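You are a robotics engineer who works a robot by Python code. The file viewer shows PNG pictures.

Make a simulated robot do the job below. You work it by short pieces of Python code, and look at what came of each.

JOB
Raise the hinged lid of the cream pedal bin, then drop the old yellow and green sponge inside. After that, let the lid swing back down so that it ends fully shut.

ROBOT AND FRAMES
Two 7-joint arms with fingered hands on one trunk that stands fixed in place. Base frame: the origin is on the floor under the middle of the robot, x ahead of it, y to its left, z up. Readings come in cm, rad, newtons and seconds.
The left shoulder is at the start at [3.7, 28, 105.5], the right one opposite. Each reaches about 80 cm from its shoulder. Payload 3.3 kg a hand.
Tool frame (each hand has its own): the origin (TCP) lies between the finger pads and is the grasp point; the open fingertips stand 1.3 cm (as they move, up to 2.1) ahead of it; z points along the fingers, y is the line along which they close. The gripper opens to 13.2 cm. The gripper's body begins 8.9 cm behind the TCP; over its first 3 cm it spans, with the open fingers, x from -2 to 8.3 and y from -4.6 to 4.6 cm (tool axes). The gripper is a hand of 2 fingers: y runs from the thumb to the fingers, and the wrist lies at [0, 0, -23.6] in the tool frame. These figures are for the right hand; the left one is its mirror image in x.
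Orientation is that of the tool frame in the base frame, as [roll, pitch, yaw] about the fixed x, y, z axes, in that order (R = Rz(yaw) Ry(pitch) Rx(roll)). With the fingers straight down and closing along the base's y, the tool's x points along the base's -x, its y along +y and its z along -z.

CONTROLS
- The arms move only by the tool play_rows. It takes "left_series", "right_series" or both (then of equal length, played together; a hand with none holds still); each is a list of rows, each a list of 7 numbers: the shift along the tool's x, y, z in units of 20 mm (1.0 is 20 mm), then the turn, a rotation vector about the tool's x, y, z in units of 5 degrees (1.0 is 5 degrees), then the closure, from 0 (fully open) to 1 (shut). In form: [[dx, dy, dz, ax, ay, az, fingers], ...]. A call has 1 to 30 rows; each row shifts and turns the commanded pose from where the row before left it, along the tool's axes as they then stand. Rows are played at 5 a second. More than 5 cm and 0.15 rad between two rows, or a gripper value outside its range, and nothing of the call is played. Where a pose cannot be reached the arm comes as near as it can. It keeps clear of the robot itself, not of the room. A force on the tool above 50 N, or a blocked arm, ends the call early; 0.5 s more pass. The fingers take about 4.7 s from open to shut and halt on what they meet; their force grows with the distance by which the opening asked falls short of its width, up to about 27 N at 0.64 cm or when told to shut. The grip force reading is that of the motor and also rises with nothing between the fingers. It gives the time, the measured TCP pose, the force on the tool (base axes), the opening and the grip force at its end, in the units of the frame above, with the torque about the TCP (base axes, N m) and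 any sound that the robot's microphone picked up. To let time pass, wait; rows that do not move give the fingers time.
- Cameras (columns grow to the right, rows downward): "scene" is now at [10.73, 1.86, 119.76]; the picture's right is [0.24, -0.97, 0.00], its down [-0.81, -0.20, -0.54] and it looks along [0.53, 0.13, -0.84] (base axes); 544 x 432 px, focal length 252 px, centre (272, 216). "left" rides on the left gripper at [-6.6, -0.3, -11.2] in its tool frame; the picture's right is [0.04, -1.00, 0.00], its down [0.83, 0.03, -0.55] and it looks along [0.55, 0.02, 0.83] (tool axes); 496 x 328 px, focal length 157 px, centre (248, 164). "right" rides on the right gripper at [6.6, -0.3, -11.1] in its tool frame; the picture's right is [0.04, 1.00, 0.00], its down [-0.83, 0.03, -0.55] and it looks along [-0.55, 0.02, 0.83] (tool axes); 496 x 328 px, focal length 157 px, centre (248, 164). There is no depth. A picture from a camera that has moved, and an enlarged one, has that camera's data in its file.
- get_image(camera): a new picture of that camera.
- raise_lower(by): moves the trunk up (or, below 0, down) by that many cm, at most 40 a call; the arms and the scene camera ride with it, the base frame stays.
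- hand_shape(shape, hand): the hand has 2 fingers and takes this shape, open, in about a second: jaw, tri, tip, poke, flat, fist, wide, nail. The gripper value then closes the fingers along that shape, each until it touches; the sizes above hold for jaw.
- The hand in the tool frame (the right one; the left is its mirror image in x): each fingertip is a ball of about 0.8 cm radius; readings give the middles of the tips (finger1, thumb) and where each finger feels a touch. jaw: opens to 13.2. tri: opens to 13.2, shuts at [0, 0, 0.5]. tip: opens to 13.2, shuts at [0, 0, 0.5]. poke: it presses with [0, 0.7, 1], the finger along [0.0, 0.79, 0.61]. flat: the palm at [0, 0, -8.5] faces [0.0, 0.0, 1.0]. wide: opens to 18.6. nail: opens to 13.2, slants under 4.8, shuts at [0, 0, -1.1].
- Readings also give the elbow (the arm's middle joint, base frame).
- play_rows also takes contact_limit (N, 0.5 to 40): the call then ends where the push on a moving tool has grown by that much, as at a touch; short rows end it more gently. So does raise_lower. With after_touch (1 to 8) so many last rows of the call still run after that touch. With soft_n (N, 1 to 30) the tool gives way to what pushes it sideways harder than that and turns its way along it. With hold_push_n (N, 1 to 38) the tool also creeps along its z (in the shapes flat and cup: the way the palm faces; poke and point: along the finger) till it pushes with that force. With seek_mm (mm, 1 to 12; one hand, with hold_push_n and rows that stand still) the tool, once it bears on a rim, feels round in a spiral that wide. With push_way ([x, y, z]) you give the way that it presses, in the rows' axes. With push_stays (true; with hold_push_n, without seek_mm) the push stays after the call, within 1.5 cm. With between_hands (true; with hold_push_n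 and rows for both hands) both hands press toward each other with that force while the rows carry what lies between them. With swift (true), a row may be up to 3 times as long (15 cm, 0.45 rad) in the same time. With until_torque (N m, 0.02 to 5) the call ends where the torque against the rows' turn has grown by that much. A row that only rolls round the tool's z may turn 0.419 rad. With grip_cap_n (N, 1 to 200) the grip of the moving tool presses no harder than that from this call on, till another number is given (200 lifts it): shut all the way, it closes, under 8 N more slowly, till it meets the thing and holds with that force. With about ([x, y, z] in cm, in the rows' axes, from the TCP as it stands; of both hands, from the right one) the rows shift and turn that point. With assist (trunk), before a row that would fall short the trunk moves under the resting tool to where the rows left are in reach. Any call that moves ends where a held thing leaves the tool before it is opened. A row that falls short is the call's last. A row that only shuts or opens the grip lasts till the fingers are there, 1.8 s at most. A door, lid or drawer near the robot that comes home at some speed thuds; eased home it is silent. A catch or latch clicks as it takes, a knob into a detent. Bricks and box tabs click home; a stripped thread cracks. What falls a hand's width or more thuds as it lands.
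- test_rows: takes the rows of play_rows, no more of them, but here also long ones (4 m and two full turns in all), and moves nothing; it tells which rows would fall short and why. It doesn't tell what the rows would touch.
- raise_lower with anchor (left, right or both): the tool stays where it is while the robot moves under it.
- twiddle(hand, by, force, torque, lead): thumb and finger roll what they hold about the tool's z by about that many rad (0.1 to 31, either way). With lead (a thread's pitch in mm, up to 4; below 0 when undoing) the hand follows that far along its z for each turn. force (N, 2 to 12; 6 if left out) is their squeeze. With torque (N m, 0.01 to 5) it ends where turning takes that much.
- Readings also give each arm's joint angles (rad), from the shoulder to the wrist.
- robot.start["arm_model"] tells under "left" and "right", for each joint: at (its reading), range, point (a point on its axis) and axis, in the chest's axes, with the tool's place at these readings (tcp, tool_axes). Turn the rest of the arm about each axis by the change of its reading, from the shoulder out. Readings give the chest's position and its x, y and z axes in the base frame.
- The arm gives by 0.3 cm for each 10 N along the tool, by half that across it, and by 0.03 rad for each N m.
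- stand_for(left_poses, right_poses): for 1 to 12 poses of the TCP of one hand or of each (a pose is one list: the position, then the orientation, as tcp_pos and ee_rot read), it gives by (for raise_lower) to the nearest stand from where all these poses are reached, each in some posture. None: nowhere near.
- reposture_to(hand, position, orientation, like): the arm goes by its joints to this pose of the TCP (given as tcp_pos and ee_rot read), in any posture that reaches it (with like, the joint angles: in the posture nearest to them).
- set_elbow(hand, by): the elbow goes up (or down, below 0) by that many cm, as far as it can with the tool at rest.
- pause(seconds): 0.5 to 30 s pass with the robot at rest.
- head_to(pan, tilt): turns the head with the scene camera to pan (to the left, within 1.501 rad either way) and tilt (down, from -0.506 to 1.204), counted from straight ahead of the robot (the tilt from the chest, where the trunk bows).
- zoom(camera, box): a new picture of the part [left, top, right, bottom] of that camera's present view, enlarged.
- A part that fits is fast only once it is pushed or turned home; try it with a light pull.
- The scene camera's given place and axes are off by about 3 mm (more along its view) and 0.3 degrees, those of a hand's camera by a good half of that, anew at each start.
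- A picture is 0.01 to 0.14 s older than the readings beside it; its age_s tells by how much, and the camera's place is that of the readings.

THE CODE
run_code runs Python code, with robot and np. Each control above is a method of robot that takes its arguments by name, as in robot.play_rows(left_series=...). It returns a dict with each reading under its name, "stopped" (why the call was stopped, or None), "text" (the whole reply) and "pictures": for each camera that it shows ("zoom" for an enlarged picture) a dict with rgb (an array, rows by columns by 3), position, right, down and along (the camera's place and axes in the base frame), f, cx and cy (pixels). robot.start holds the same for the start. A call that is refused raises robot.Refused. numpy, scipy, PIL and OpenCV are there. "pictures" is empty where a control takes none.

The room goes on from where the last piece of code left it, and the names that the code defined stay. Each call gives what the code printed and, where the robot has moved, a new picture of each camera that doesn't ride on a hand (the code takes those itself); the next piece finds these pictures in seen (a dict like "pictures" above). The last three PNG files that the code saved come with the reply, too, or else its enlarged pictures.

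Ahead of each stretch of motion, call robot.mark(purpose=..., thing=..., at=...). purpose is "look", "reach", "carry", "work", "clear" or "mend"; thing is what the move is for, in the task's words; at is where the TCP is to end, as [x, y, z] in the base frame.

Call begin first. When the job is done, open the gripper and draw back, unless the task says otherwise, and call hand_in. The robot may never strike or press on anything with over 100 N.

Request:
begin()

```text
The code runs in /workdir/runs/start0.
time: 0.0
left_tcp_pos: [18.62, 21.47, 106.78]
left_ee_rot: [-3.138, -0.001, -3.139]
left_wrist_force: [-0.6, -0.3, -0.6]
left_moment: [-0.01, -0.01, 0.0]
left_gripper_width: 13.2
left_gripper_force: 0.0
left_shape: jaw
left_fingertips: [[-0.05, 7.4, 0.45], [0.02, -7.47, 0.53]]
left_joint angles: [-0.026, 2.559, 1.333, 2.199, -1.241, 1.318, -1.436]
left_elbow: [7.12, 41.56, 131.12]
right_tcp_pos: [28.03, 4.51, 109.33]
right_ee_rot: [-3.14, -0.003, -3.142]
right_wrist_force: [-0.4, 0.0, -0.6]
right_moment: [0.0, 0.02, 0.0]
right_gripper_width: 13.18
right_gripper_force: 0.0
right_shape: jaw
right_fingertips: [[-0.02, 7.42, 0.52], [0.07, -7.38, 0.44]]
right_joint angles: [2.747, -0.34, -2.33, 0.953, 1.201, 1.712, -2.658]
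right_elbow: [17.95, -16.39, 128.65]
trunk travel left (down, up): [-33.8, 42.3]
chest position: [2.11, 0.14, 105.56]
chest axes: [[0.9963, 0.0003, -0.0859], [-0.0004, 1.0, -0.0015], [0.0859, 0.0015, 0.9963]]
head pan, tilt: [0.244, 0.993]
at 0 s; pictures: scene
```

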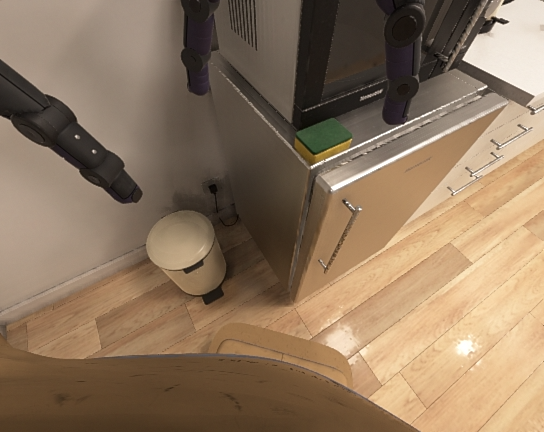

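```python
from PIL import Image
import json
print(robot.start.keys())
print(robot.start['arm_model'])
def save(p,name,s=1):
    im=Image.fromarray(np.array(p['rgb']).astype('uint8'))
    if s!=1: im=im.resize((int(im.width*s),int(im.height*s)),Image.LANCZOS)
    im.save(name)
def meta(p): return {k:v for k,v in p.items() if k!='rgb'}
S0=robot.start['pictures']['scene']
print(meta(S0))
z1=robot.zoom(camera='scene',box=[130,195,250,315])['pictures']['zoom']; save(z1,'z1.png'); print(meta(z1), z1['rgb'].shape)
L0=robot.get_image(camera='left')['pictures']['left']; save(L0,'l.png',2); print(meta(L0))
R0=robot.get_image(camera='right')['pictures']['right']; save(R0,'r.png',2); print(meta(R0))
```

```text
dict_keys(['stopped', 'text', 'time', 'left_tcp_pos', 'left_ee_rot', 'left_wrist_force', 'left_moment', 'left_gripper_width', 'left_gripper_force', 'left_shape', 'left_fingertips', 'left_joint angles', 'left_elbow', 'right_tcp_pos', 'right_ee_rot', 'right_wrist_force', 'right_moment', 'right_gripper_width', 'right_gripper_force', 'right_shape', 'right_fingertips', 'right_joint angles', 'right_elbow', 'trunk travel left (down, up)', 'chest position', 'chest axes', 'head pan, tilt', 'pictures', 'arm_model'])
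{'left': {'at': [-0.02653, 2.55918, 1.33273, 2.19842, -1.24145, 1.31825, -1.43553], 'range': [[-1.15192, 2.96706], [-0.40143, 2.56563], [-2.56563, 2.56563], [0.03491, 2.51327], [-1.46608, 1.46608], [-2.00713, 2.00713], [-3.00197, 3.00197]], 'point': [[1.73, 21.26, 0.11], [1.73, 27.87, 0.12], [1.9, 32.66, 7.42], [3.01, 41.55, 25.95], [7.23, 22.06, 27.47], [14.15, 21.14, 26.31], [14.63, 21.13, 20.83]], 'axis': [[0.0001, -1.0, -0.0014], [0.9997, 0.0002, -0.0241], [-0.02, -0.5488, -0.8357], [0.9684, 0.1973, -0.1528], [-0.1623, 0.0328, -0.9862], [0.1338, 0.991, 0.011], [-0.0872, 0.0008, 0.9962]], 'slides': [False, False, False, False, False, False, False], 'tcp': [16.21, 21.12, 2.76], 'tool_axes': [[-0.9962, -0.0006, -0.0872], [-0.0006, 1.0, -0.0008], [0.0872, -0.0008, -0.9962]]}, 'right': {'at': [2.74732, -0.34016, -2.32949, 0.95278, 1.20044, 1.71147, -2.65796], 'range': [[-1.15192, 2.96706], [-0.40143, 2.56563], [-2.56563, 2.56563], [0.03491, 2.51327], [-1.46608, 1.46608], [-2.00713, 2.00713], [-3.00197, 3.00197]], 'point': [[1.73, -21.57, 0.05], [1.73, -28.18, 0.04], [4.88, -25.27, 7.65], [13.75, -16.56, 24.05], [26.59, -2.04, 29.02], [23.25, 4.16, 29.74], [23.73, 4.17, 24.26]], 'axis': [[0.0001, -1.0, -0.0014], [0.9242, 0.0007, -0.3818], [0.3599, 0.3325, 0.8718], [-0.7585, 0.6483, 0.0659], [-0.0215, -0.1259, 0.9918], [-0.8817, -0.4653, -0.0781], [0.0873, 0.0018, -0.9962]], 'slides': [False, False, False, False, False, False, False], 'tcp': [25.32, 4.2, 6.19], 'tool_axes': [[-0.9962, -0.0004, -0.0873], [-0.0006, 1.0, 0.0018], [0.0873, 0.0018, -0.9962]]}}
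{'position': array([ 10.73,   1.86, 119.76]), 'right': array([ 2.415e-01, -9.704e-01,  8.000e-04]), 'down': array([-0.8144, -0.2031, -0.5437]), 'along': array([ 0.5277,  0.1306, -0.8393]), 'f': 251.7, 'cx': 272.0, 'cy': 216.0, 'age_s': 0.031}
{'position': array([ 10.73,   1.86, 119.76]), 'right': array([ 2.415e-01, -9.704e-01,  8.000e-04]), 'down': array([-0.8144, -0.2031, -0.5437]), 'along': array([ 0.5277,  0.1306, -0.8393]), 'f': 906.1, 'cx': 567.2, 'cy': 75.6, 'age_s': 0.031} (432, 544, 3)
{'position': array([ 25.15,  21.23, 117.88]), 'right': array([-0.0388, -0.9992,  0.0026]), 'down': array([-0.8326,  0.0338,  0.5529]), 'along': array([-0.5526,  0.0193, -0.8333]), 'f': 157.2, 'cx': 248.0, 'cy': 164.0, 'age_s': 0.033}
{'position': array([ 21.49,   4.16, 120.59]), 'right': array([-0.041 ,  0.9991, -0.    ]), 'down': array([0.8334, 0.0342, 0.5515]), 'along': array([ 0.5511,  0.0225, -0.8342]), 'f': 157.2, 'cx': 248.0, 'cy': 164.0, 'age_s': 0.037}
at 0 s; pictures: z1.png, l.png, r.png
```

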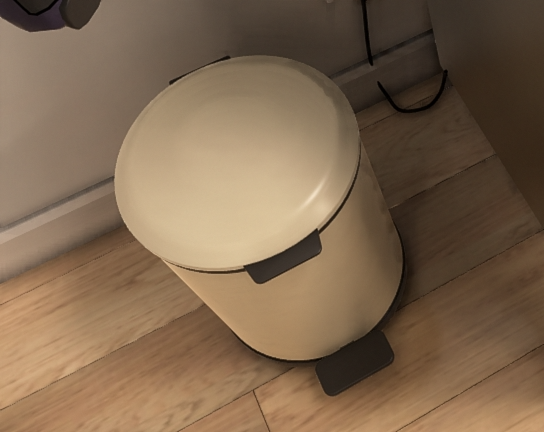

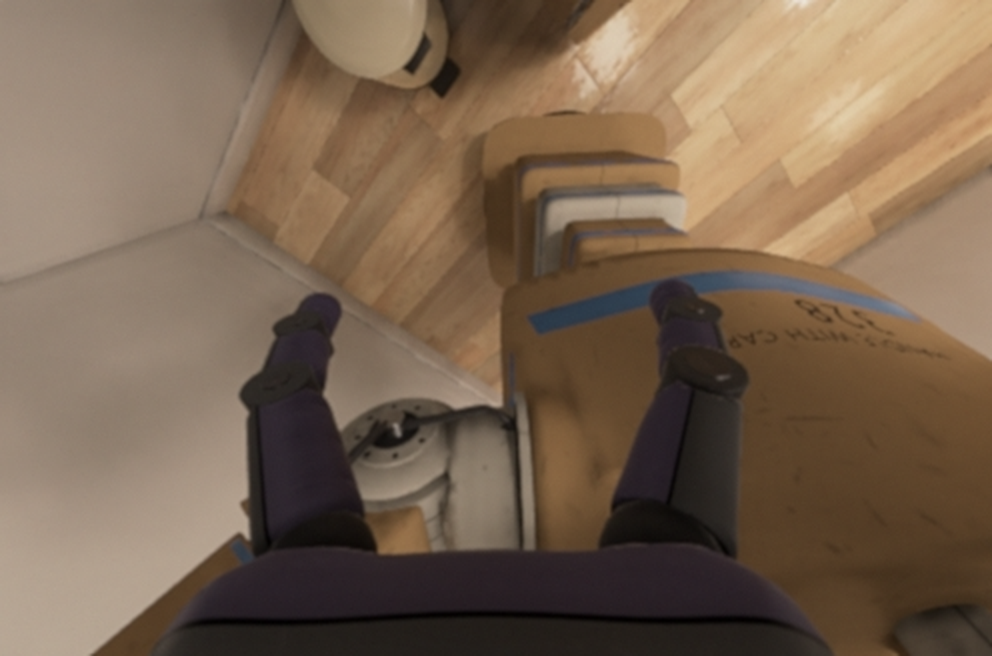

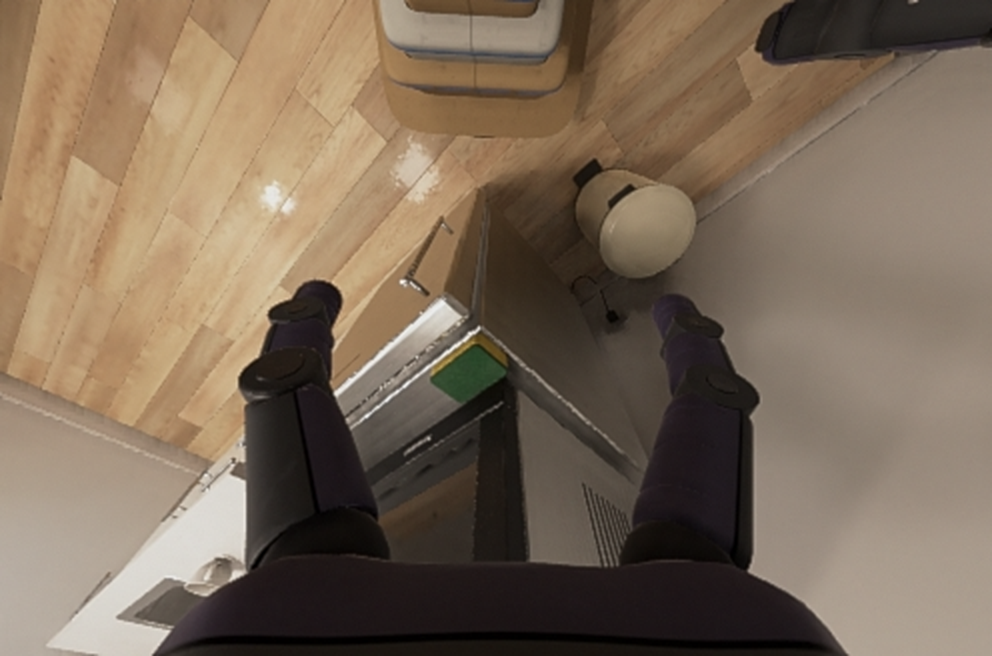

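```python
z2=robot.zoom(camera='right',box=[275,70,365,150])['pictures']['zoom']; save(z2,'z2.png',2); print(meta(z2), z2['rgb'].shape)
z3=robot.zoom(camera='left',box=[140,0,240,66])['pictures']['zoom']; save(z3,'z3.png',2); print(meta(z3), z3['rgb'].shape)
save(z1,'z1.png',2)
```

```text
{'position': array([ 21.49,   4.16, 120.59]), 'right': array([-0.041 ,  0.9991, -0.    ]), 'down': array([0.8334, 0.0342, 0.5515]), 'along': array([ 0.5511,  0.0225, -0.8342]), 'f': 644.4, 'cx': -47.2, 'cy': 385.4, 'age_s': 0.037} (328, 496, 3)
{'position': array([ 25.15,  21.23, 117.88]), 'right': array([-0.0388, -0.9992,  0.0026]), 'down': array([-0.8326,  0.0338,  0.5529]), 'along': array([-0.5526,  0.0193, -0.8333]), 'f': 779.6, 'cx': 535.7, 'cy': 813.4, 'age_s': 0.033} (328, 496, 3)
at 0 s; pictures: z2.png, z3.png, z1.png
```

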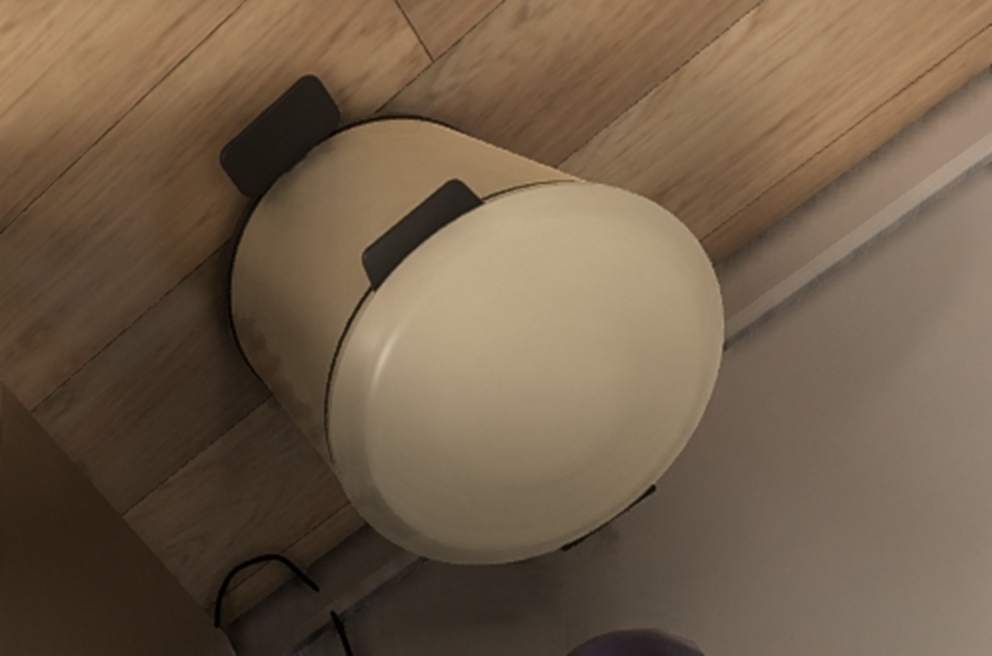

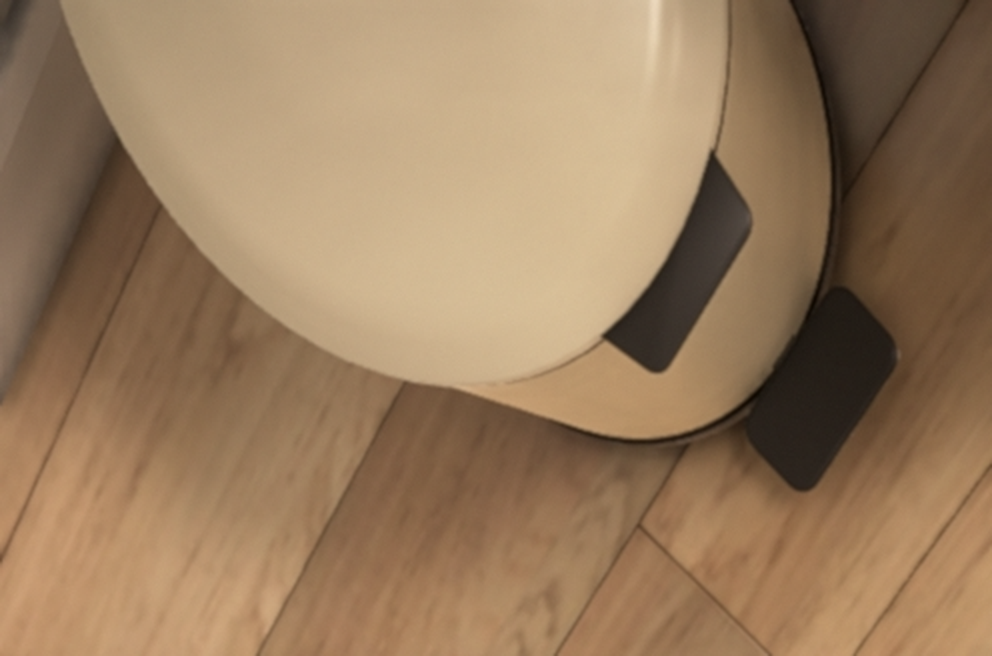

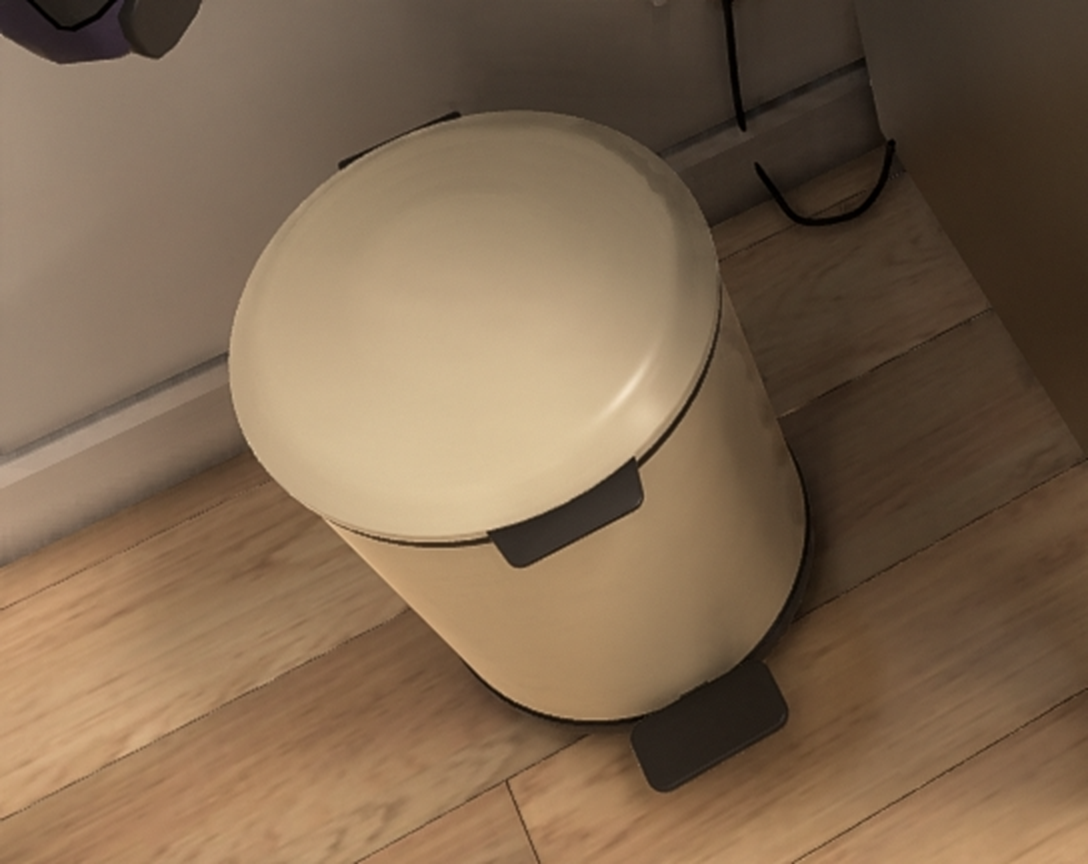

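```python
z4=robot.zoom(camera='scene',box=[275,100,375,180])['pictures']['zoom']; save(z4,'z4.png',2); print(meta(z4), z4['rgb'].shape)
z5=robot.zoom(camera='right',box=[190,145,290,211])['pictures']['zoom']; save(z5,'z5.png',2); print(meta(z5), z5['rgb'].shape)
save(S0,'s0.png',2)
```

```text
{'position': array([ 10.73,   1.86, 119.76]), 'right': array([ 2.415e-01, -9.704e-01,  8.000e-04]), 'down': array([-0.8144, -0.2031, -0.5437]), 'along': array([ 0.5277,  0.1306, -0.8393]), 'f': 1359.2, 'cx': -14.2, 'cy': 626.4, 'age_s': 0.031} (432, 544, 3)
{'position': array([ 21.49,   4.16, 120.59]), 'right': array([-0.041 ,  0.9991, -0.    ]), 'down': array([0.8334, 0.0342, 0.5515]), 'along': array([ 0.5511,  0.0225, -0.8342]), 'f': 779.6, 'cx': 287.7, 'cy': 94.6, 'age_s': 0.037} (328, 496, 3)
at 0 s; pictures: z4.png, z5.png, s0.png
```

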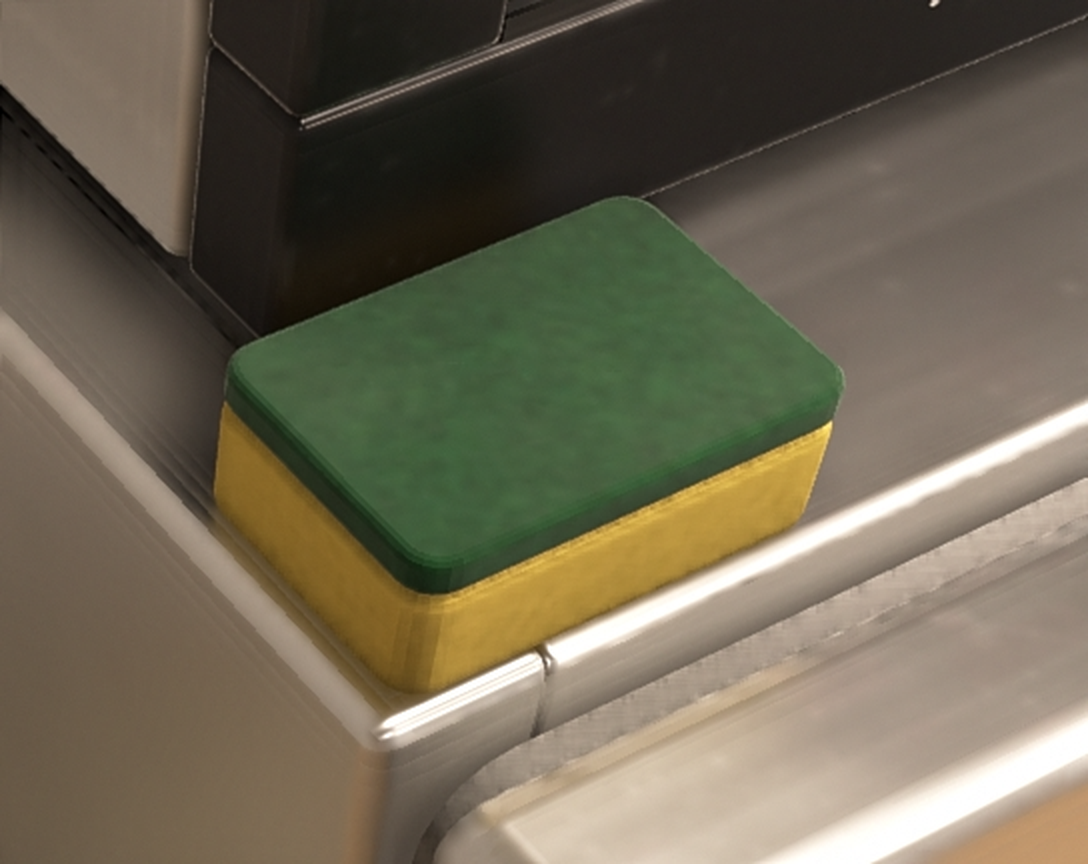

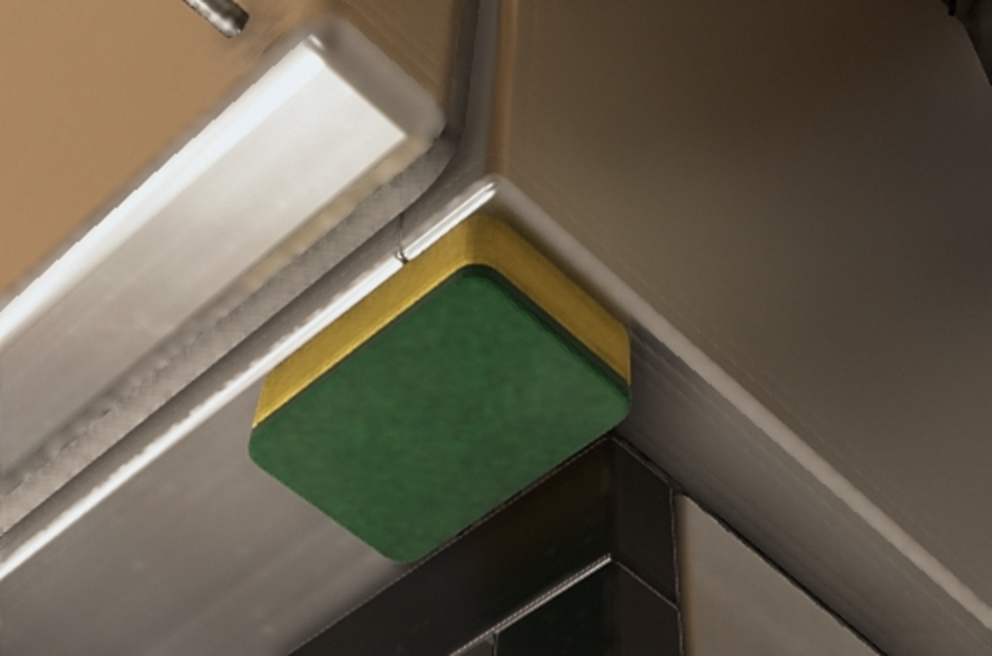

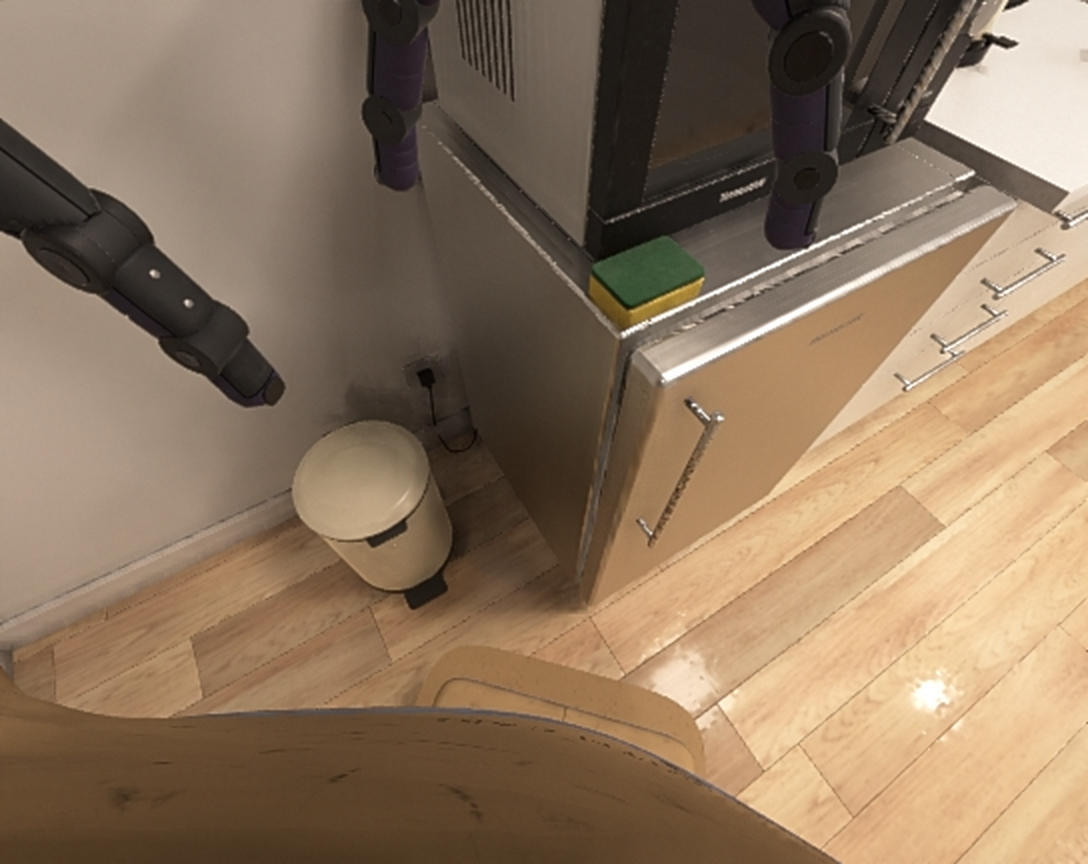

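```python
np.set_printoptions(precision=2,suppress=True)
def ray(p,u,v,s=2):
    u/=s; v/=s
    d=np.array(p['along'])+np.array(p['right'])*(u-p['cx'])/p['f']+np.array(p['down'])*(v-p['cy'])/p['f']
    return np.array(p['position'],float), d/np.linalg.norm(d)
def tri(*obs):
    A=np.zeros((3,3));b=np.zeros(3);rs=[ray(*o) for o in obs]
    for o,d in rs:
        M=np.eye(3)-np.outer(d,d);A+=M;b+=M@o
    x=np.linalg.solve(A,b)
    return x,np.array([np.linalg.norm(np.cross(x-o,d)) for o,d in rs])
def onz(p,u,v,z,s=2):
    o,d=ray(p,u,v,s); return o+d*(z-o[2])/d[2]
def proj(p,X,s=2):
    d=np.array(X)-p['position']; w=d@p['along']
    return np.stack([(d@p['right']/w*p['f']+p['cx'])*s,(d@p['down']/w*p['f']+p['cy'])*s],-1)
print('tab root L',tri((z1,488,532),(z2,483,203),(z3,604,338)))
print('tab root R',tri((z1,635,457),(z2,375,291),(z3,712,150)))
print('tab tip L',tri((z1,516,568),(z2,458,179),(z3,660,373)))
print('tab tip R',tri((z1,643,503),(z2,362,256),(z3,752,220)))
print('ped L',tri((z1,661,792),(z2,310,75),(z3,804,491)))
print('ped R',tri((z1,788,717),(z2,220,158),(z3,898,355)))
print('floor',tri((z1,508,780),(z2,434,61),(z3,641,525)))
print('hinge L',tri((z1,339,163),(z2,655,487)))
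print('hinge R',tri((z1,459,113),(z2,564,549)))
print('sponge near',tri((z4,432,565),(z5,475,275)))
print('sponge left',tri((z4,232,358),(z5,628,410)))
print('sponge far',tri((z4,625,197),(z5,402,562)))
print('sponge right',tri((z4,843,378),(z5,250,447)))
print('fridge corner',tri((z4,378,735),(z5,497,182)))
print('seam',tri((z4,543,652),(z5,403,260)))
print('mw corner',tri((z4,302,122),(z5,611,557)))
print('mw side',tri((z4,212,45),(z5,679,606)))
print('mw side bottom',tri((z4,190,258),(z5,675,490)))
```

```text
tab root L (array([34.34, 39.56, 36.78]), array([0.1 , 0.03, 0.08]))
tab root R (array([39.74, 34.33, 36.56]), array([0.09, 0.03, 0.1 ]))
tab tip L (array([33.09, 37.58, 36.73]), array([0.15, 0.12, 0.17]))
tab tip R (array([37.76, 33.18, 36.12]), array([0.12, 0.06, 0.1 ]))
ped L (array([30.51, 36.49,  5.13]), array([0.17, 0.06, 0.2 ]))
ped R (array([36.52, 30.28,  5.93]), array([0.17, 0.12, 0.1 ]))
floor (array([29.33, 46.92,  2.53]), array([0.17, 0.11, 0.24]))
hinge L (array([51.44, 56.11, 37.33]), array([0.02, 0.02]))
hinge R (array([56.59, 51.96, 36.27]), array([0.03, 0.03]))
sponge near (array([45.69,  2.6 , 88.12]), array([0.06, 0.06]))
sponge left (array([50.52,  6.88, 87.69]), array([0.06, 0.06]))
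sponge far (array([56.51,  0.54, 87.95]), array([0.12, 0.12]))
sponge right (array([51.63, -3.6 , 88.46]), array([0.04, 0.04]))
fridge corner (array([45.12,  2.99, 84.59]), array([0.03, 0.03]))
seam (array([47.86,  0.39, 84.6 ]), array([0.08, 0.08]))
mw corner (array([53.13,  6.44, 90.75]), array([0.02, 0.02]))
mw side (array([55.14,  8.44, 90.62]), array([0., 0.]))
mw side bottom (array([54.97,  8.53, 86.24]), array([0.02, 0.02]))
at 0 s; pictures: none, as the robot has not moved
```

```python
from scipy.spatial.transform import Rotation as Rot
from scipy.optimize import least_squares
# lid outline fit
pts1=[(229,360),(245,290),(300,200),(400,135),(520,110),(620,132),(700,205),(720,280),(700,370),(640,452),(480,538),(400,537),(320,512),(255,455)]
for z in (35.5,36.5,37.5):
    P=np.array([onz(z1,u,v,z) for u,v in pts1])
    r=least_squares(lambda c:np.hypot(P[:,0]-c[0],P[:,1]-c[1])-c[2],[45,45,12]); print(z,r.x,np.abs(r.fun).max())
pts2=[(590,182),(680,218),(723,320),(700,420),(650,490),(560,550),(480,564),(400,545),(345,490),(329,410),(345,340),(490,203)]
for z in (35.5,36.5,37.5):
    P=np.array([onz(z2,u,v,z) for u,v in pts2])
    r=least_squares(lambda c:np.hypot(P[:,0]-c[0],P[:,1]-c[1])-c[2],[45,45,12]); print(z,r.x,np.abs(r.fun).max())
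pts3=[(60,0),(110,125),(200,250),(320,345),(450,386),(540,372),(604,338),(712,150),(730,30)]
for z in (35.5,36.5,37.5):
    P=np.array([onz(z3,u,v,z) for u,v in pts3])
    r=least_squares(lambda c:np.hypot(P[:,0]-c[0],P[:,1]-c[1])-c[2],[45,45,12]); print(z,r.x,np.abs(r.fun).max())
print('skirting',onz(z1,0,568,0),onz(z1,250,450,0),onz(z1,715,228,0),onz(z1,885,143,0))
print('fridge side floor',onz(z1,905,170,0),onz(z1,1085,455,0))
print('door top corner',tri((S0,660,382),(z5,315,40)), onz(S0,1015,205,84))
print('handle',tri((S0,716,420),(R0,404,283)),tri((S0,652,543),(R0,442,219)))
print('base',onz(R0,400,128,20),onz(R0,560,130,20), tri((S0,455,648),(R0,560,128),(L0,497,122)))
def frame(z,y):
    z=np.array(z,float);z/=np.linalg.norm(z);y=np.array(y,float);y-=z*(y@z);y/=np.linalg.norm(y)
    return np.stack([np.cross(y,z),y,z],1)
def pose(p,R): return [float(a) for a in p]+[float(a) for a in Rot.from_matrix(R).as_euler('xyz')]
for p in ([43,43,48],[42,42,50],[40,40,52],[42,42,58]):
  for zd in ([0.4,0.8,-0.45],[0.3,0.7,-0.7]):
    for sg in (1,-1):
        R=frame(zd,[sg*0.9,-sg*0.4,0])
        print(p,zd,sg,robot.stand_for(right_poses=[pose(p,R)])['text'])
```

```text
35.5 [45.81 46.01 12.62] 0.218044784351628
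36.5 [45.4  45.49 12.47] 0.21545702629804353
37.5 [44.98 44.97 12.32] 0.21286923432295524
35.5 [45.79 46.03 12.62] 0.16125924991486684
36.5 [45.5  45.54 12.47] 0.15936405212586813
37.5 [45.22 45.05 12.32] 0.15746888636513567
35.5 [45.84 45.57 12.61] 0.08763440613013884
36.5 [45.59 45.27 12.46] 0.08657062356047796
37.5 [45.34 44.98 12.31] 0.08550684141390263
skirting [34.22 87.67  0.  ] [46.24 75.4   0.  ] [71.45 49.98  0.  ] [82.01 39.79  0.  ]
fridge side floor [79.99 37.48  0.  ] [60.23 17.69  0.  ]
door top corner (array([41.17, -1.7 , 83.91]), array([0.25, 0.25])) [ 78.28 -39.47  84.  ]
handle (array([41.09, -7.79, 80.08]), array([0.23, 0.23])) (array([40.41, -7.18, 48.57]), array([0.04, 0.04]))
base [ 24.33 -21.67  20.  ] [23.01 21.56 20.  ] (array([23.37, 21.05, 22.53]), array([0.47, 0.84, 1.24]))
[43, 43, 48] [0.4, 0.8, -0.45] 1 by: None
[43, 43, 48] [0.4, 0.8, -0.45] -1 by: None
[43, 43, 48] [0.3, 0.7, -0.7] 1 by: None
[43, 43, 48] [0.3, 0.7, -0.7] -1 by: None
[42, 42, 50] [0.4, 0.8, -0.45] 1 by: None
[42, 42, 50] [0.4, 0.8, -0.45] -1 by: None
[42, 42, 50] [0.3, 0.7, -0.7] 1 by: None
[42, 42, 50] [0.3, 0.7, -0.7] -1 by: None
[40, 40, 52] [0.4, 0.8, -0.45] 1 by: None
[40, 40, 52] [0.4, 0.8, -0.45] -1 by: None
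[40, 40, 52] [0.3, 0.7, -0.7] 1 by: None
[40, 40, 52] [0.3, 0.7, -0.7] -1 by: None
[42, 42, 58] [0.4, 0.8, -0.45] 1 by: None
[42, 42, 58] [0.4, 0.8, -0.45] -1 by: None
[42, 42, 58] [0.3, 0.7, -0.7] 1 by: None
[42, 42, 58] [0.3, 0.7, -0.7] -1 by: None
at 0 s; pictures: scene
```

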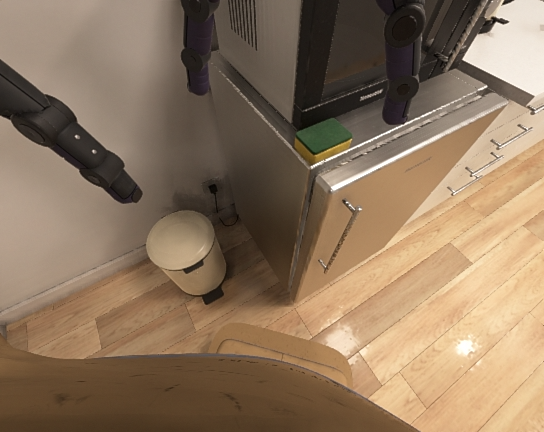

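```python
n=np.array([1,1,0])/2**.5; t=np.array([1,-1,0])/2**.5; up=np.array([0,0,1.])
import time
t0=time.time()
for p in ([35,35,36],[35,35,45],[35,35,60],[38,38,50],[38,38,60],[40,40,70],[42,40,70],[30,30,45],[30,25,45],[42,38,65]):
    out=[]
    for sh in ([5,-28,72],[20,-28,68]):
      zd=np.array(p)-np.array(sh)
      for sg in (1,-1):
        R=frame(zd,[sg*0.9,-sg*0.4,0])
        out.append(robot.stand_for(right_poses=[pose(p,R)])['text'])
    print('R',p,out)
for p in ([35.5,35.5,36],[45,45,48],[54,54,62],[33,33,8]):
  for a in (0,30,60,90):
    zd=n*np.cos(np.radians(a))-up*np.sin(np.radians(a))
    print('L',p,a,[robot.stand_for(left_poses=[pose(p,frame(zd,y))])['text'] for y in (t,-t,np.cross(t,zd),-np.cross(t,zd))])
print(time.time()-t0)
```

```text
R [35, 35, 36] ['by: None', 'by: None', 'by: None', 'by: None']
R [35, 35, 45] ['by: None', 'by: None', 'by: None', 'by: None']
R [35, 35, 60] ['by: None', 'by: None', 'by: None', 'by: None']
R [38, 38, 50] ['by: None', 'by: None', 'by: None', 'by: None']
R [38, 38, 60] ['by: None', 'by: None', 'by: None', 'by: None']
R [40, 40, 70] ['by: None', 'by: None', 'by: None', 'by: None']
R [42, 40, 70] ['by: None', 'by: None', 'by: None', 'by: None']
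R [30, 30, 45] ['by: None', 'by: None', 'by: -30.0', 'by: -30.0']
R [30, 25, 45] ['by: None', 'by: -20.0', 'by: -20.0', 'by: -30.0']
R [42, 38, 65] ['by: None', 'by: None', 'by: None', 'by: None']
solution.py:74: UserWarning: Gimbal lock detected. Setting third angle to zero since it is not possible to uniquely determine all angles.
L [35.5, 35.5, 36] 0 ['by: None', 'by: -20.0', 'by: None', 'by: -20.0']
L [35.5, 35.5, 36] 30 ['by: -20.0', 'by: -20.0', 'by: -20.0', 'by: -20.0']
L [35.5, 35.5, 36] 60 ['by: -10.0', 'by: -10.0', 'by: -10.0', 'by: -10.0']
L [35.5, 35.5, 36] 90 ['by: -20.0', 'by: -20.0', 'by: -20.0', 'by: -20.0']
L [45, 45, 48] 0 ['by: -20.0', 'by: -20.0', 'by: -20.0', 'by: -20.0']
L [45, 45, 48] 30 ['by: -10.0', 'by: -10.0', 'by: -10.0', 'by: -10.0']
L [45, 45, 48] 60 ['by: -10.0', 'by: -10.0', 'by: -10.0', 'by: -10.0']
L [45, 45, 48] 90 ['by: -20.0', 'by: -20.0', 'by: -20.0', 'by: -20.0']
L [54, 54, 62] 0 ['by: -20.0', 'by: -20.0', 'by: -20.0', 'by: -20.0']
L [54, 54, 62] 30 ['by: -10.0', 'by: -10.0', 'by: -10.0', 'by: -10.0']
L [54, 54, 62] 60 ['by: -20.0', 'by: -20.0', 'by: -20.0', 'by: -20.0']
L [54, 54, 62] 90 ['by: -30.0', 'by: -30.0', 'by: -30.0', 'by: -30.0']
L [33, 33, 8] 0 ['by: None', 'by: None', 'by: None', 'by: None']
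L [33, 33, 8] 30 ['by: None', 'by: None', 'by: None', 'by: None']
L [33, 33, 8] 60 ['by: -30.0', 'by: -30.0', 'by: -30.0', 'by: -30.0']
L [33, 33, 8] 90 ['by: -30.0', 'by: -30.0', 'by: -30.0', 'by: -30.0']
13.178911924362183
at 0 s; pictures: scene
```

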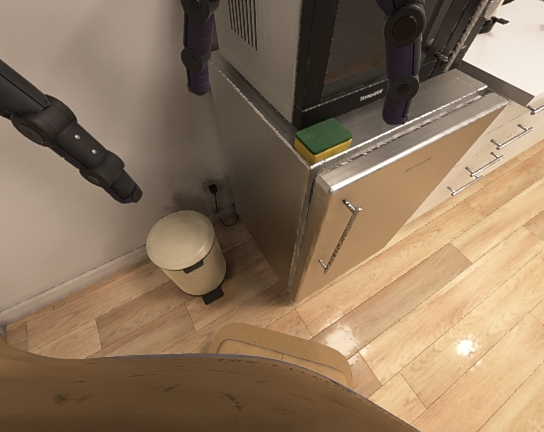

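```python
import warnings; warnings.filterwarnings('ignore')
def sf(**k):
    r=robot.stand_for(**k); return r.get('by')
print(robot.stand_for(left_poses=[pose([45,45,48],frame([1,1,-1],t))]).keys())
bd={}
for a in (25,50,80):
    d=np.array([np.cos(np.radians(a)),0,-np.sin(np.radians(a))]); o=np.array([4,36,92.])
    R=frame(d,[0,1,0]); last=None
    for r_ in np.arange(58,112,1.5):
        b=sf(left_poses=[pose(o+d*r_,R)])
        if b is not None: bd[(a,b)]=o+d*r_
        elif last is None and r_>85: break
        last=b
for k in sorted(bd,key=lambda k:(-k[1],k[0])): print(k,bd[k])
SP=np.array([51.1,1.6,86.4])
for a in (30,50,65,80):
  for lean in (0,10,20):
    zd=n*np.cos(np.radians(a))-up*np.sin(np.radians(a))
    zd=zd*np.cos(np.radians(lean))+t*np.sin(np.radians(lean))
    print(a,lean,'L',[sf(left_poses=[pose(SP,frame(zd,y))]) for y in (t,-t)],'R',[sf(right_poses=[pose(SP,frame(zd,y))]) for y in (t,-t)])
```

```text
dict_keys(['stopped', 'text', 'by', 'pictures'])
(25, 0.0) [57.93 36.   66.85]
(25, -10.0) [64.72 36.   63.68]
(50, -10.0) [46.1  36.   41.82]
(80, -10.0) [15.11 36.   28.97]
(25, -20.0) [70.16 36.   61.15]
(50, -20.0) [51.89 36.   34.93]
(80, -20.0) [16.94 36.   18.63]
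(25, -30.0) [82.4  36.   55.44]
(50, -30.0) [63.46 36.   21.14]
(80, -30.0) [20.32 36.   -0.57]
30 0 L [None, None] R [0.0, 0.0]
30 10 L [None, None] R [0.0, 0.0]
30 20 L [0.0, 0.0] R [0.0, 0.0]
50 0 L [None, None] R [0.0, 0.0]
50 10 L [None, None] R [0.0, 0.0]
50 20 L [0.0, 0.0] R [0.0, 0.0]
65 0 L [None, None] R [-10.0, 0.0]
65 10 L [None, None] R [0.0, 0.0]
65 20 L [0.0, 0.0] R [0.0, 0.0]
80 0 L [None, None] R [None, None]
80 10 L [None, None] R [None, None]
80 20 L [0.0, 0.0] R [None, None]
at 0 s; pictures: scene
```

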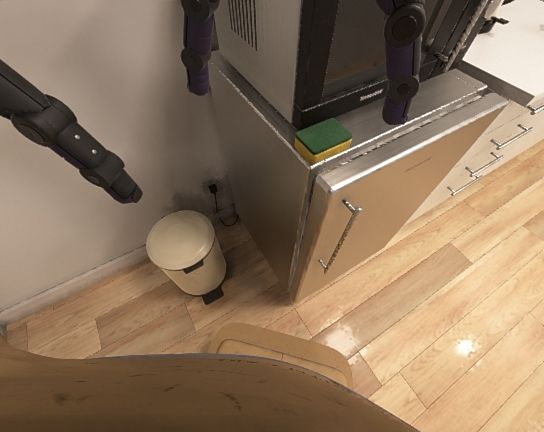

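```python
AM=robot.start['arm_model']
def chest_of(r): return np.array(r['chest position'],float), np.array(r['chest axes'],float).T
def rod(a,th):
    K=np.array([[0,-a[2],a[1]],[a[2],0,-a[0]],[-a[1],a[0],0]]);return np.eye(3)+np.sin(th)*K+(1-np.cos(th))*K@K
MD={h:dict(at=np.array(AM[h]['at']),P=np.array(AM[h]['point']),A=np.array([np.array(a)/np.linalg.norm(a) for a in AM[h]['axis']]),rg=np.array(AM[h]['range']),tcp=np.array(AM[h]['tcp']),R=np.array(AM[h]['tool_axes']).T) for h in ('left','right')}
def fk(h,q,ch):
    m=MD[h];R=ch[1].copy();p=ch[0].copy();pts=[]
    for i in range(7):
        pts.append(p+R@m['P'][i])
        Ri=rod(m['A'][i],q[i]-m['at'][i]); p=p+R@(m['P'][i]-Ri@m['P'][i]); R=R@Ri
    return p+R@m['tcp'],R@m['R'],np.array(pts)
ch0=chest_of(robot.start)
for h in ('left','right'):
    p,R,pts=fk(h,robot.start[h+'_joint angles'],ch0); print(p,Rot.from_matrix(R).as_euler('xyz'));print(pts)
print(fk('left',np.zeros(7),(np.zeros(3),np.eye(3))))
def ik(h,p,R,ch,q0,w=0.02,mg=0.03):
    m=MD[h];lo=m['rg'][:,0]+mg;hi=m['rg'][:,1]-mg
    q0=np.clip(q0,lo+1e-4,hi-1e-4)
    def f(q):
        pp,RR,_=fk(h,q,ch)
        return np.r_[pp-p,20*Rot.from_matrix(RR@R.T).as_rotvec(),w*(q-q0)]
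    r=least_squares(f,q0,bounds=(lo,hi),max_nfev=60)
    return r.x,np.linalg.norm(r.fun[:3]),np.degrees(np.linalg.norm(r.fun[3:6])/20)
rng=np.random.default_rng(0)
def ikall(h,p,R,ch,N=10):
    m=MD[h];out=[]
    for i in range(N):
        out.append(ik(h,p,R,ch,rng.uniform(m['rg'][:,0],m['rg'][:,1])))
    return sorted(out,key=lambda o:o[1]+o[2]/3)
ch20=(ch0[0]+[4,0,-20],ch0[1])
for nm,ch in (('0',ch0),('-20',ch20)):
 for a in (20,40,60):
  for lean in (8,14,20):
    zd=n*np.cos(np.radians(a))-up*np.sin(np.radians(a))
    zd=zd*np.cos(np.radians(lean))+t*np.sin(np.radians(lean))
    o=ikall('left',SP,frame(zd,t),ch,5)[0]
    print(nm,a,lean,o[0],round(o[1],2),round(o[2],1),fk('left',o[0],ch)[2][3])
```

```text
[ 18.49  21.27 106.88] [-3.14  0.    3.14]
[[  3.83  21.4  105.49]
 [  3.83  28.01 105.49]
 [  4.62  32.81 112.74]
 [  7.31  41.73 131.09]
 [ 11.64  22.25 132.27]
 [ 18.44  21.32 130.52]
 [ 18.45  21.3  125.02]]
[ 27.88   4.33 109.53] [-3.14  0.   -3.14]
[[  3.85 -21.43 105.49]
 [  3.85 -28.04 105.49]
 [  7.64 -25.12 112.8 ]
 [ 17.89 -16.39 128.36]
 [ 31.11  -1.86 132.18]
 [ 27.84   4.34 133.18]
 [ 27.85   4.34 127.67]]
(array([  1.91,  27.99, -79.52]), array([[-0.,  1.,  0.],
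       [ 1.,  0.,  0.],
       [ 0.,  0., -1.]]), array([[  1.73,  21.26,   0.11],
       [  1.73,  27.87,   0.12],
       [  1.75,  27.89,  -8.61],
       [  4.62,  27.92, -28.99],
       [  1.85,  27.94, -48.8 ],
       [  1.86,  27.95, -55.88],
       [  1.87,  27.96, -61.38]]))
0 20 8 [ 1.27 -0.37 -1.54  1.05  0.01 -1.98  0.25] 2.07 2.2 [28.05 14.82 95.71]
0 20 14 [ 1.27 -0.3  -1.57  1.21  0.   -1.98  0.27] 1.82 1.3 [28.89 16.81 95.36]
0 20 20 [ 1.28 -0.19 -1.6   1.42  0.   -1.98  0.3 ] 0.97 1.5 [29.95 19.84 95.15]
0 40 8 [ 1.21 -0.36 -1.17  1.1   0.   -1.98  0.1 ] 1.99 0.5 [28.1  15.24 95.31]
0 40 14 [ 1.16 -0.24 -1.19  1.36  0.   -1.98  0.11] 1.29 1.7 [28.74 18.61 93.35]
0 40 20 [ 1.14 -0.16 -1.21  1.53 -0.   -1.98  0.13] 0.3 0.6 [28.96 20.79 92.35]
0 60 8 [ 2.07 -0.37 -1.92  1.05 -1.44  0.06  2.12] 0.85 4.1 [ 28.19  14.98 115.12]
0 60 14 [ 2.06 -0.37 -1.9   1.08 -1.44 -0.01  2.15] 0.03 0.1 [ 28.27  14.96 114.88]
0 60 20 [ 2.02 -0.25 -1.8   1.29 -1.44 -0.19  2.22] 0.0 0.0 [ 29.78  18.08 114.66]
-20 20 8 [ 2.76 -0.37 -1.95  1.6  -1.44  0.14  2.29] 3.57 18.6 [ 20.55  15.   108.4 ]
-20 20 14 [ 2.75 -0.37 -1.93  1.64 -1.44  0.08  2.31] 2.84 14.9 [ 20.68  14.99 108.32]
-20 20 20 [-0.86  2.54  1.58  2.3  -1.22 -0.54  1.75] 9.88 43.6 [ 28.48  42.28 100.53]
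-20 40 8 [ 2.71 -0.37 -1.95  1.35 -1.44  0.36  2.17] 2.27 11.1 [ 21.65  15.   107.75]
-20 40 14 [ 2.7  -0.37 -1.92  1.37 -1.44  0.3   2.19] 1.44 7.1 [ 21.75  14.98 107.68]
-20 40 20 [ 1.37 -0.24 -0.9   1.61  0.   -1.98 -0.19] 6.73 15.4 [35.04 19.08 79.51]
-20 60 8 [ 2.35 -0.36 -2.54  0.37  1.44  1.98 -2.01] 3.23 19.5 [ 29.88  16.31 100.75]
-20 60 14 [ 2.11 -0.37  0.42  0.06 -1.41 -1.98  0.87] 5.8 12.6 [31.45 18.54 99.92]
-20 60 20 [ 2.62 -0.3  -1.88  1.14 -1.44  0.46  2.06] 0.0 0.0 [ 23.96  16.83 107.19]
at 0 s; pictures: none, as the robot has not moved
```

```python
z6=robot.zoom(camera='scene',box=[150,0,450,140])['pictures']['zoom']; save(z6,'z6.png',2)
z7=robot.zoom(camera='scene',box=[150,200,230,280])['pictures']['zoom']; save(z7,'z7.png',2)
def onplane(p,u,v,P0,N,s=2):
    o,d=ray(p,u,v,s); return o+d*((np.array(P0)-o)@N)/(d@N)
def toolpose(r,h): return np.array(r[h+'_tcp_pos'],float),Rot.from_euler('xyz',r[h+'_ee_rot']).as_matrix()
pr,Rr=toolpose(robot.start,'right')
for nm,uv,off in (('f dist',(385,117),.8),('f mid',(390,10),1.1),('th dist',(808,178),.8),('th mid',(810,55),1.1)):
    print(nm,Rr.T@(onplane(S0,*uv,pr+Rr[:,0]*off,Rr[:,0])-pr))
for nm,uv,off in (('f dist',(697,325),.8),('f mid',(725,385),1.1),('f base',(685,555),1.5),('th dist',(293,311),.8),('th mid',(280,370),1.1),('th base',(325,545),1.5)):
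    print(nm,Rr.T@(onplane(R0,*uv,pr+Rr[:,0]*off,Rr[:,0])-pr))
```

```text
f dist [ 0.8   7.04 -1.86]
f mid [ 1.1   5.87 -4.96]
th dist [ 0.8  -6.93 -1.67]
th mid [ 1.1  -5.61 -4.89]
f dist [ 0.8   7.   -1.93]
f mid [ 1.1   5.78 -5.31]
f base [ 1.5   2.55 -9.3 ]
th dist [ 0.8  -7.09 -1.93]
th mid [ 1.1  -5.57 -5.24]
th base [ 1.5  -2.56 -9.25]
at 0 s; pictures: z6.png, z7.png
```

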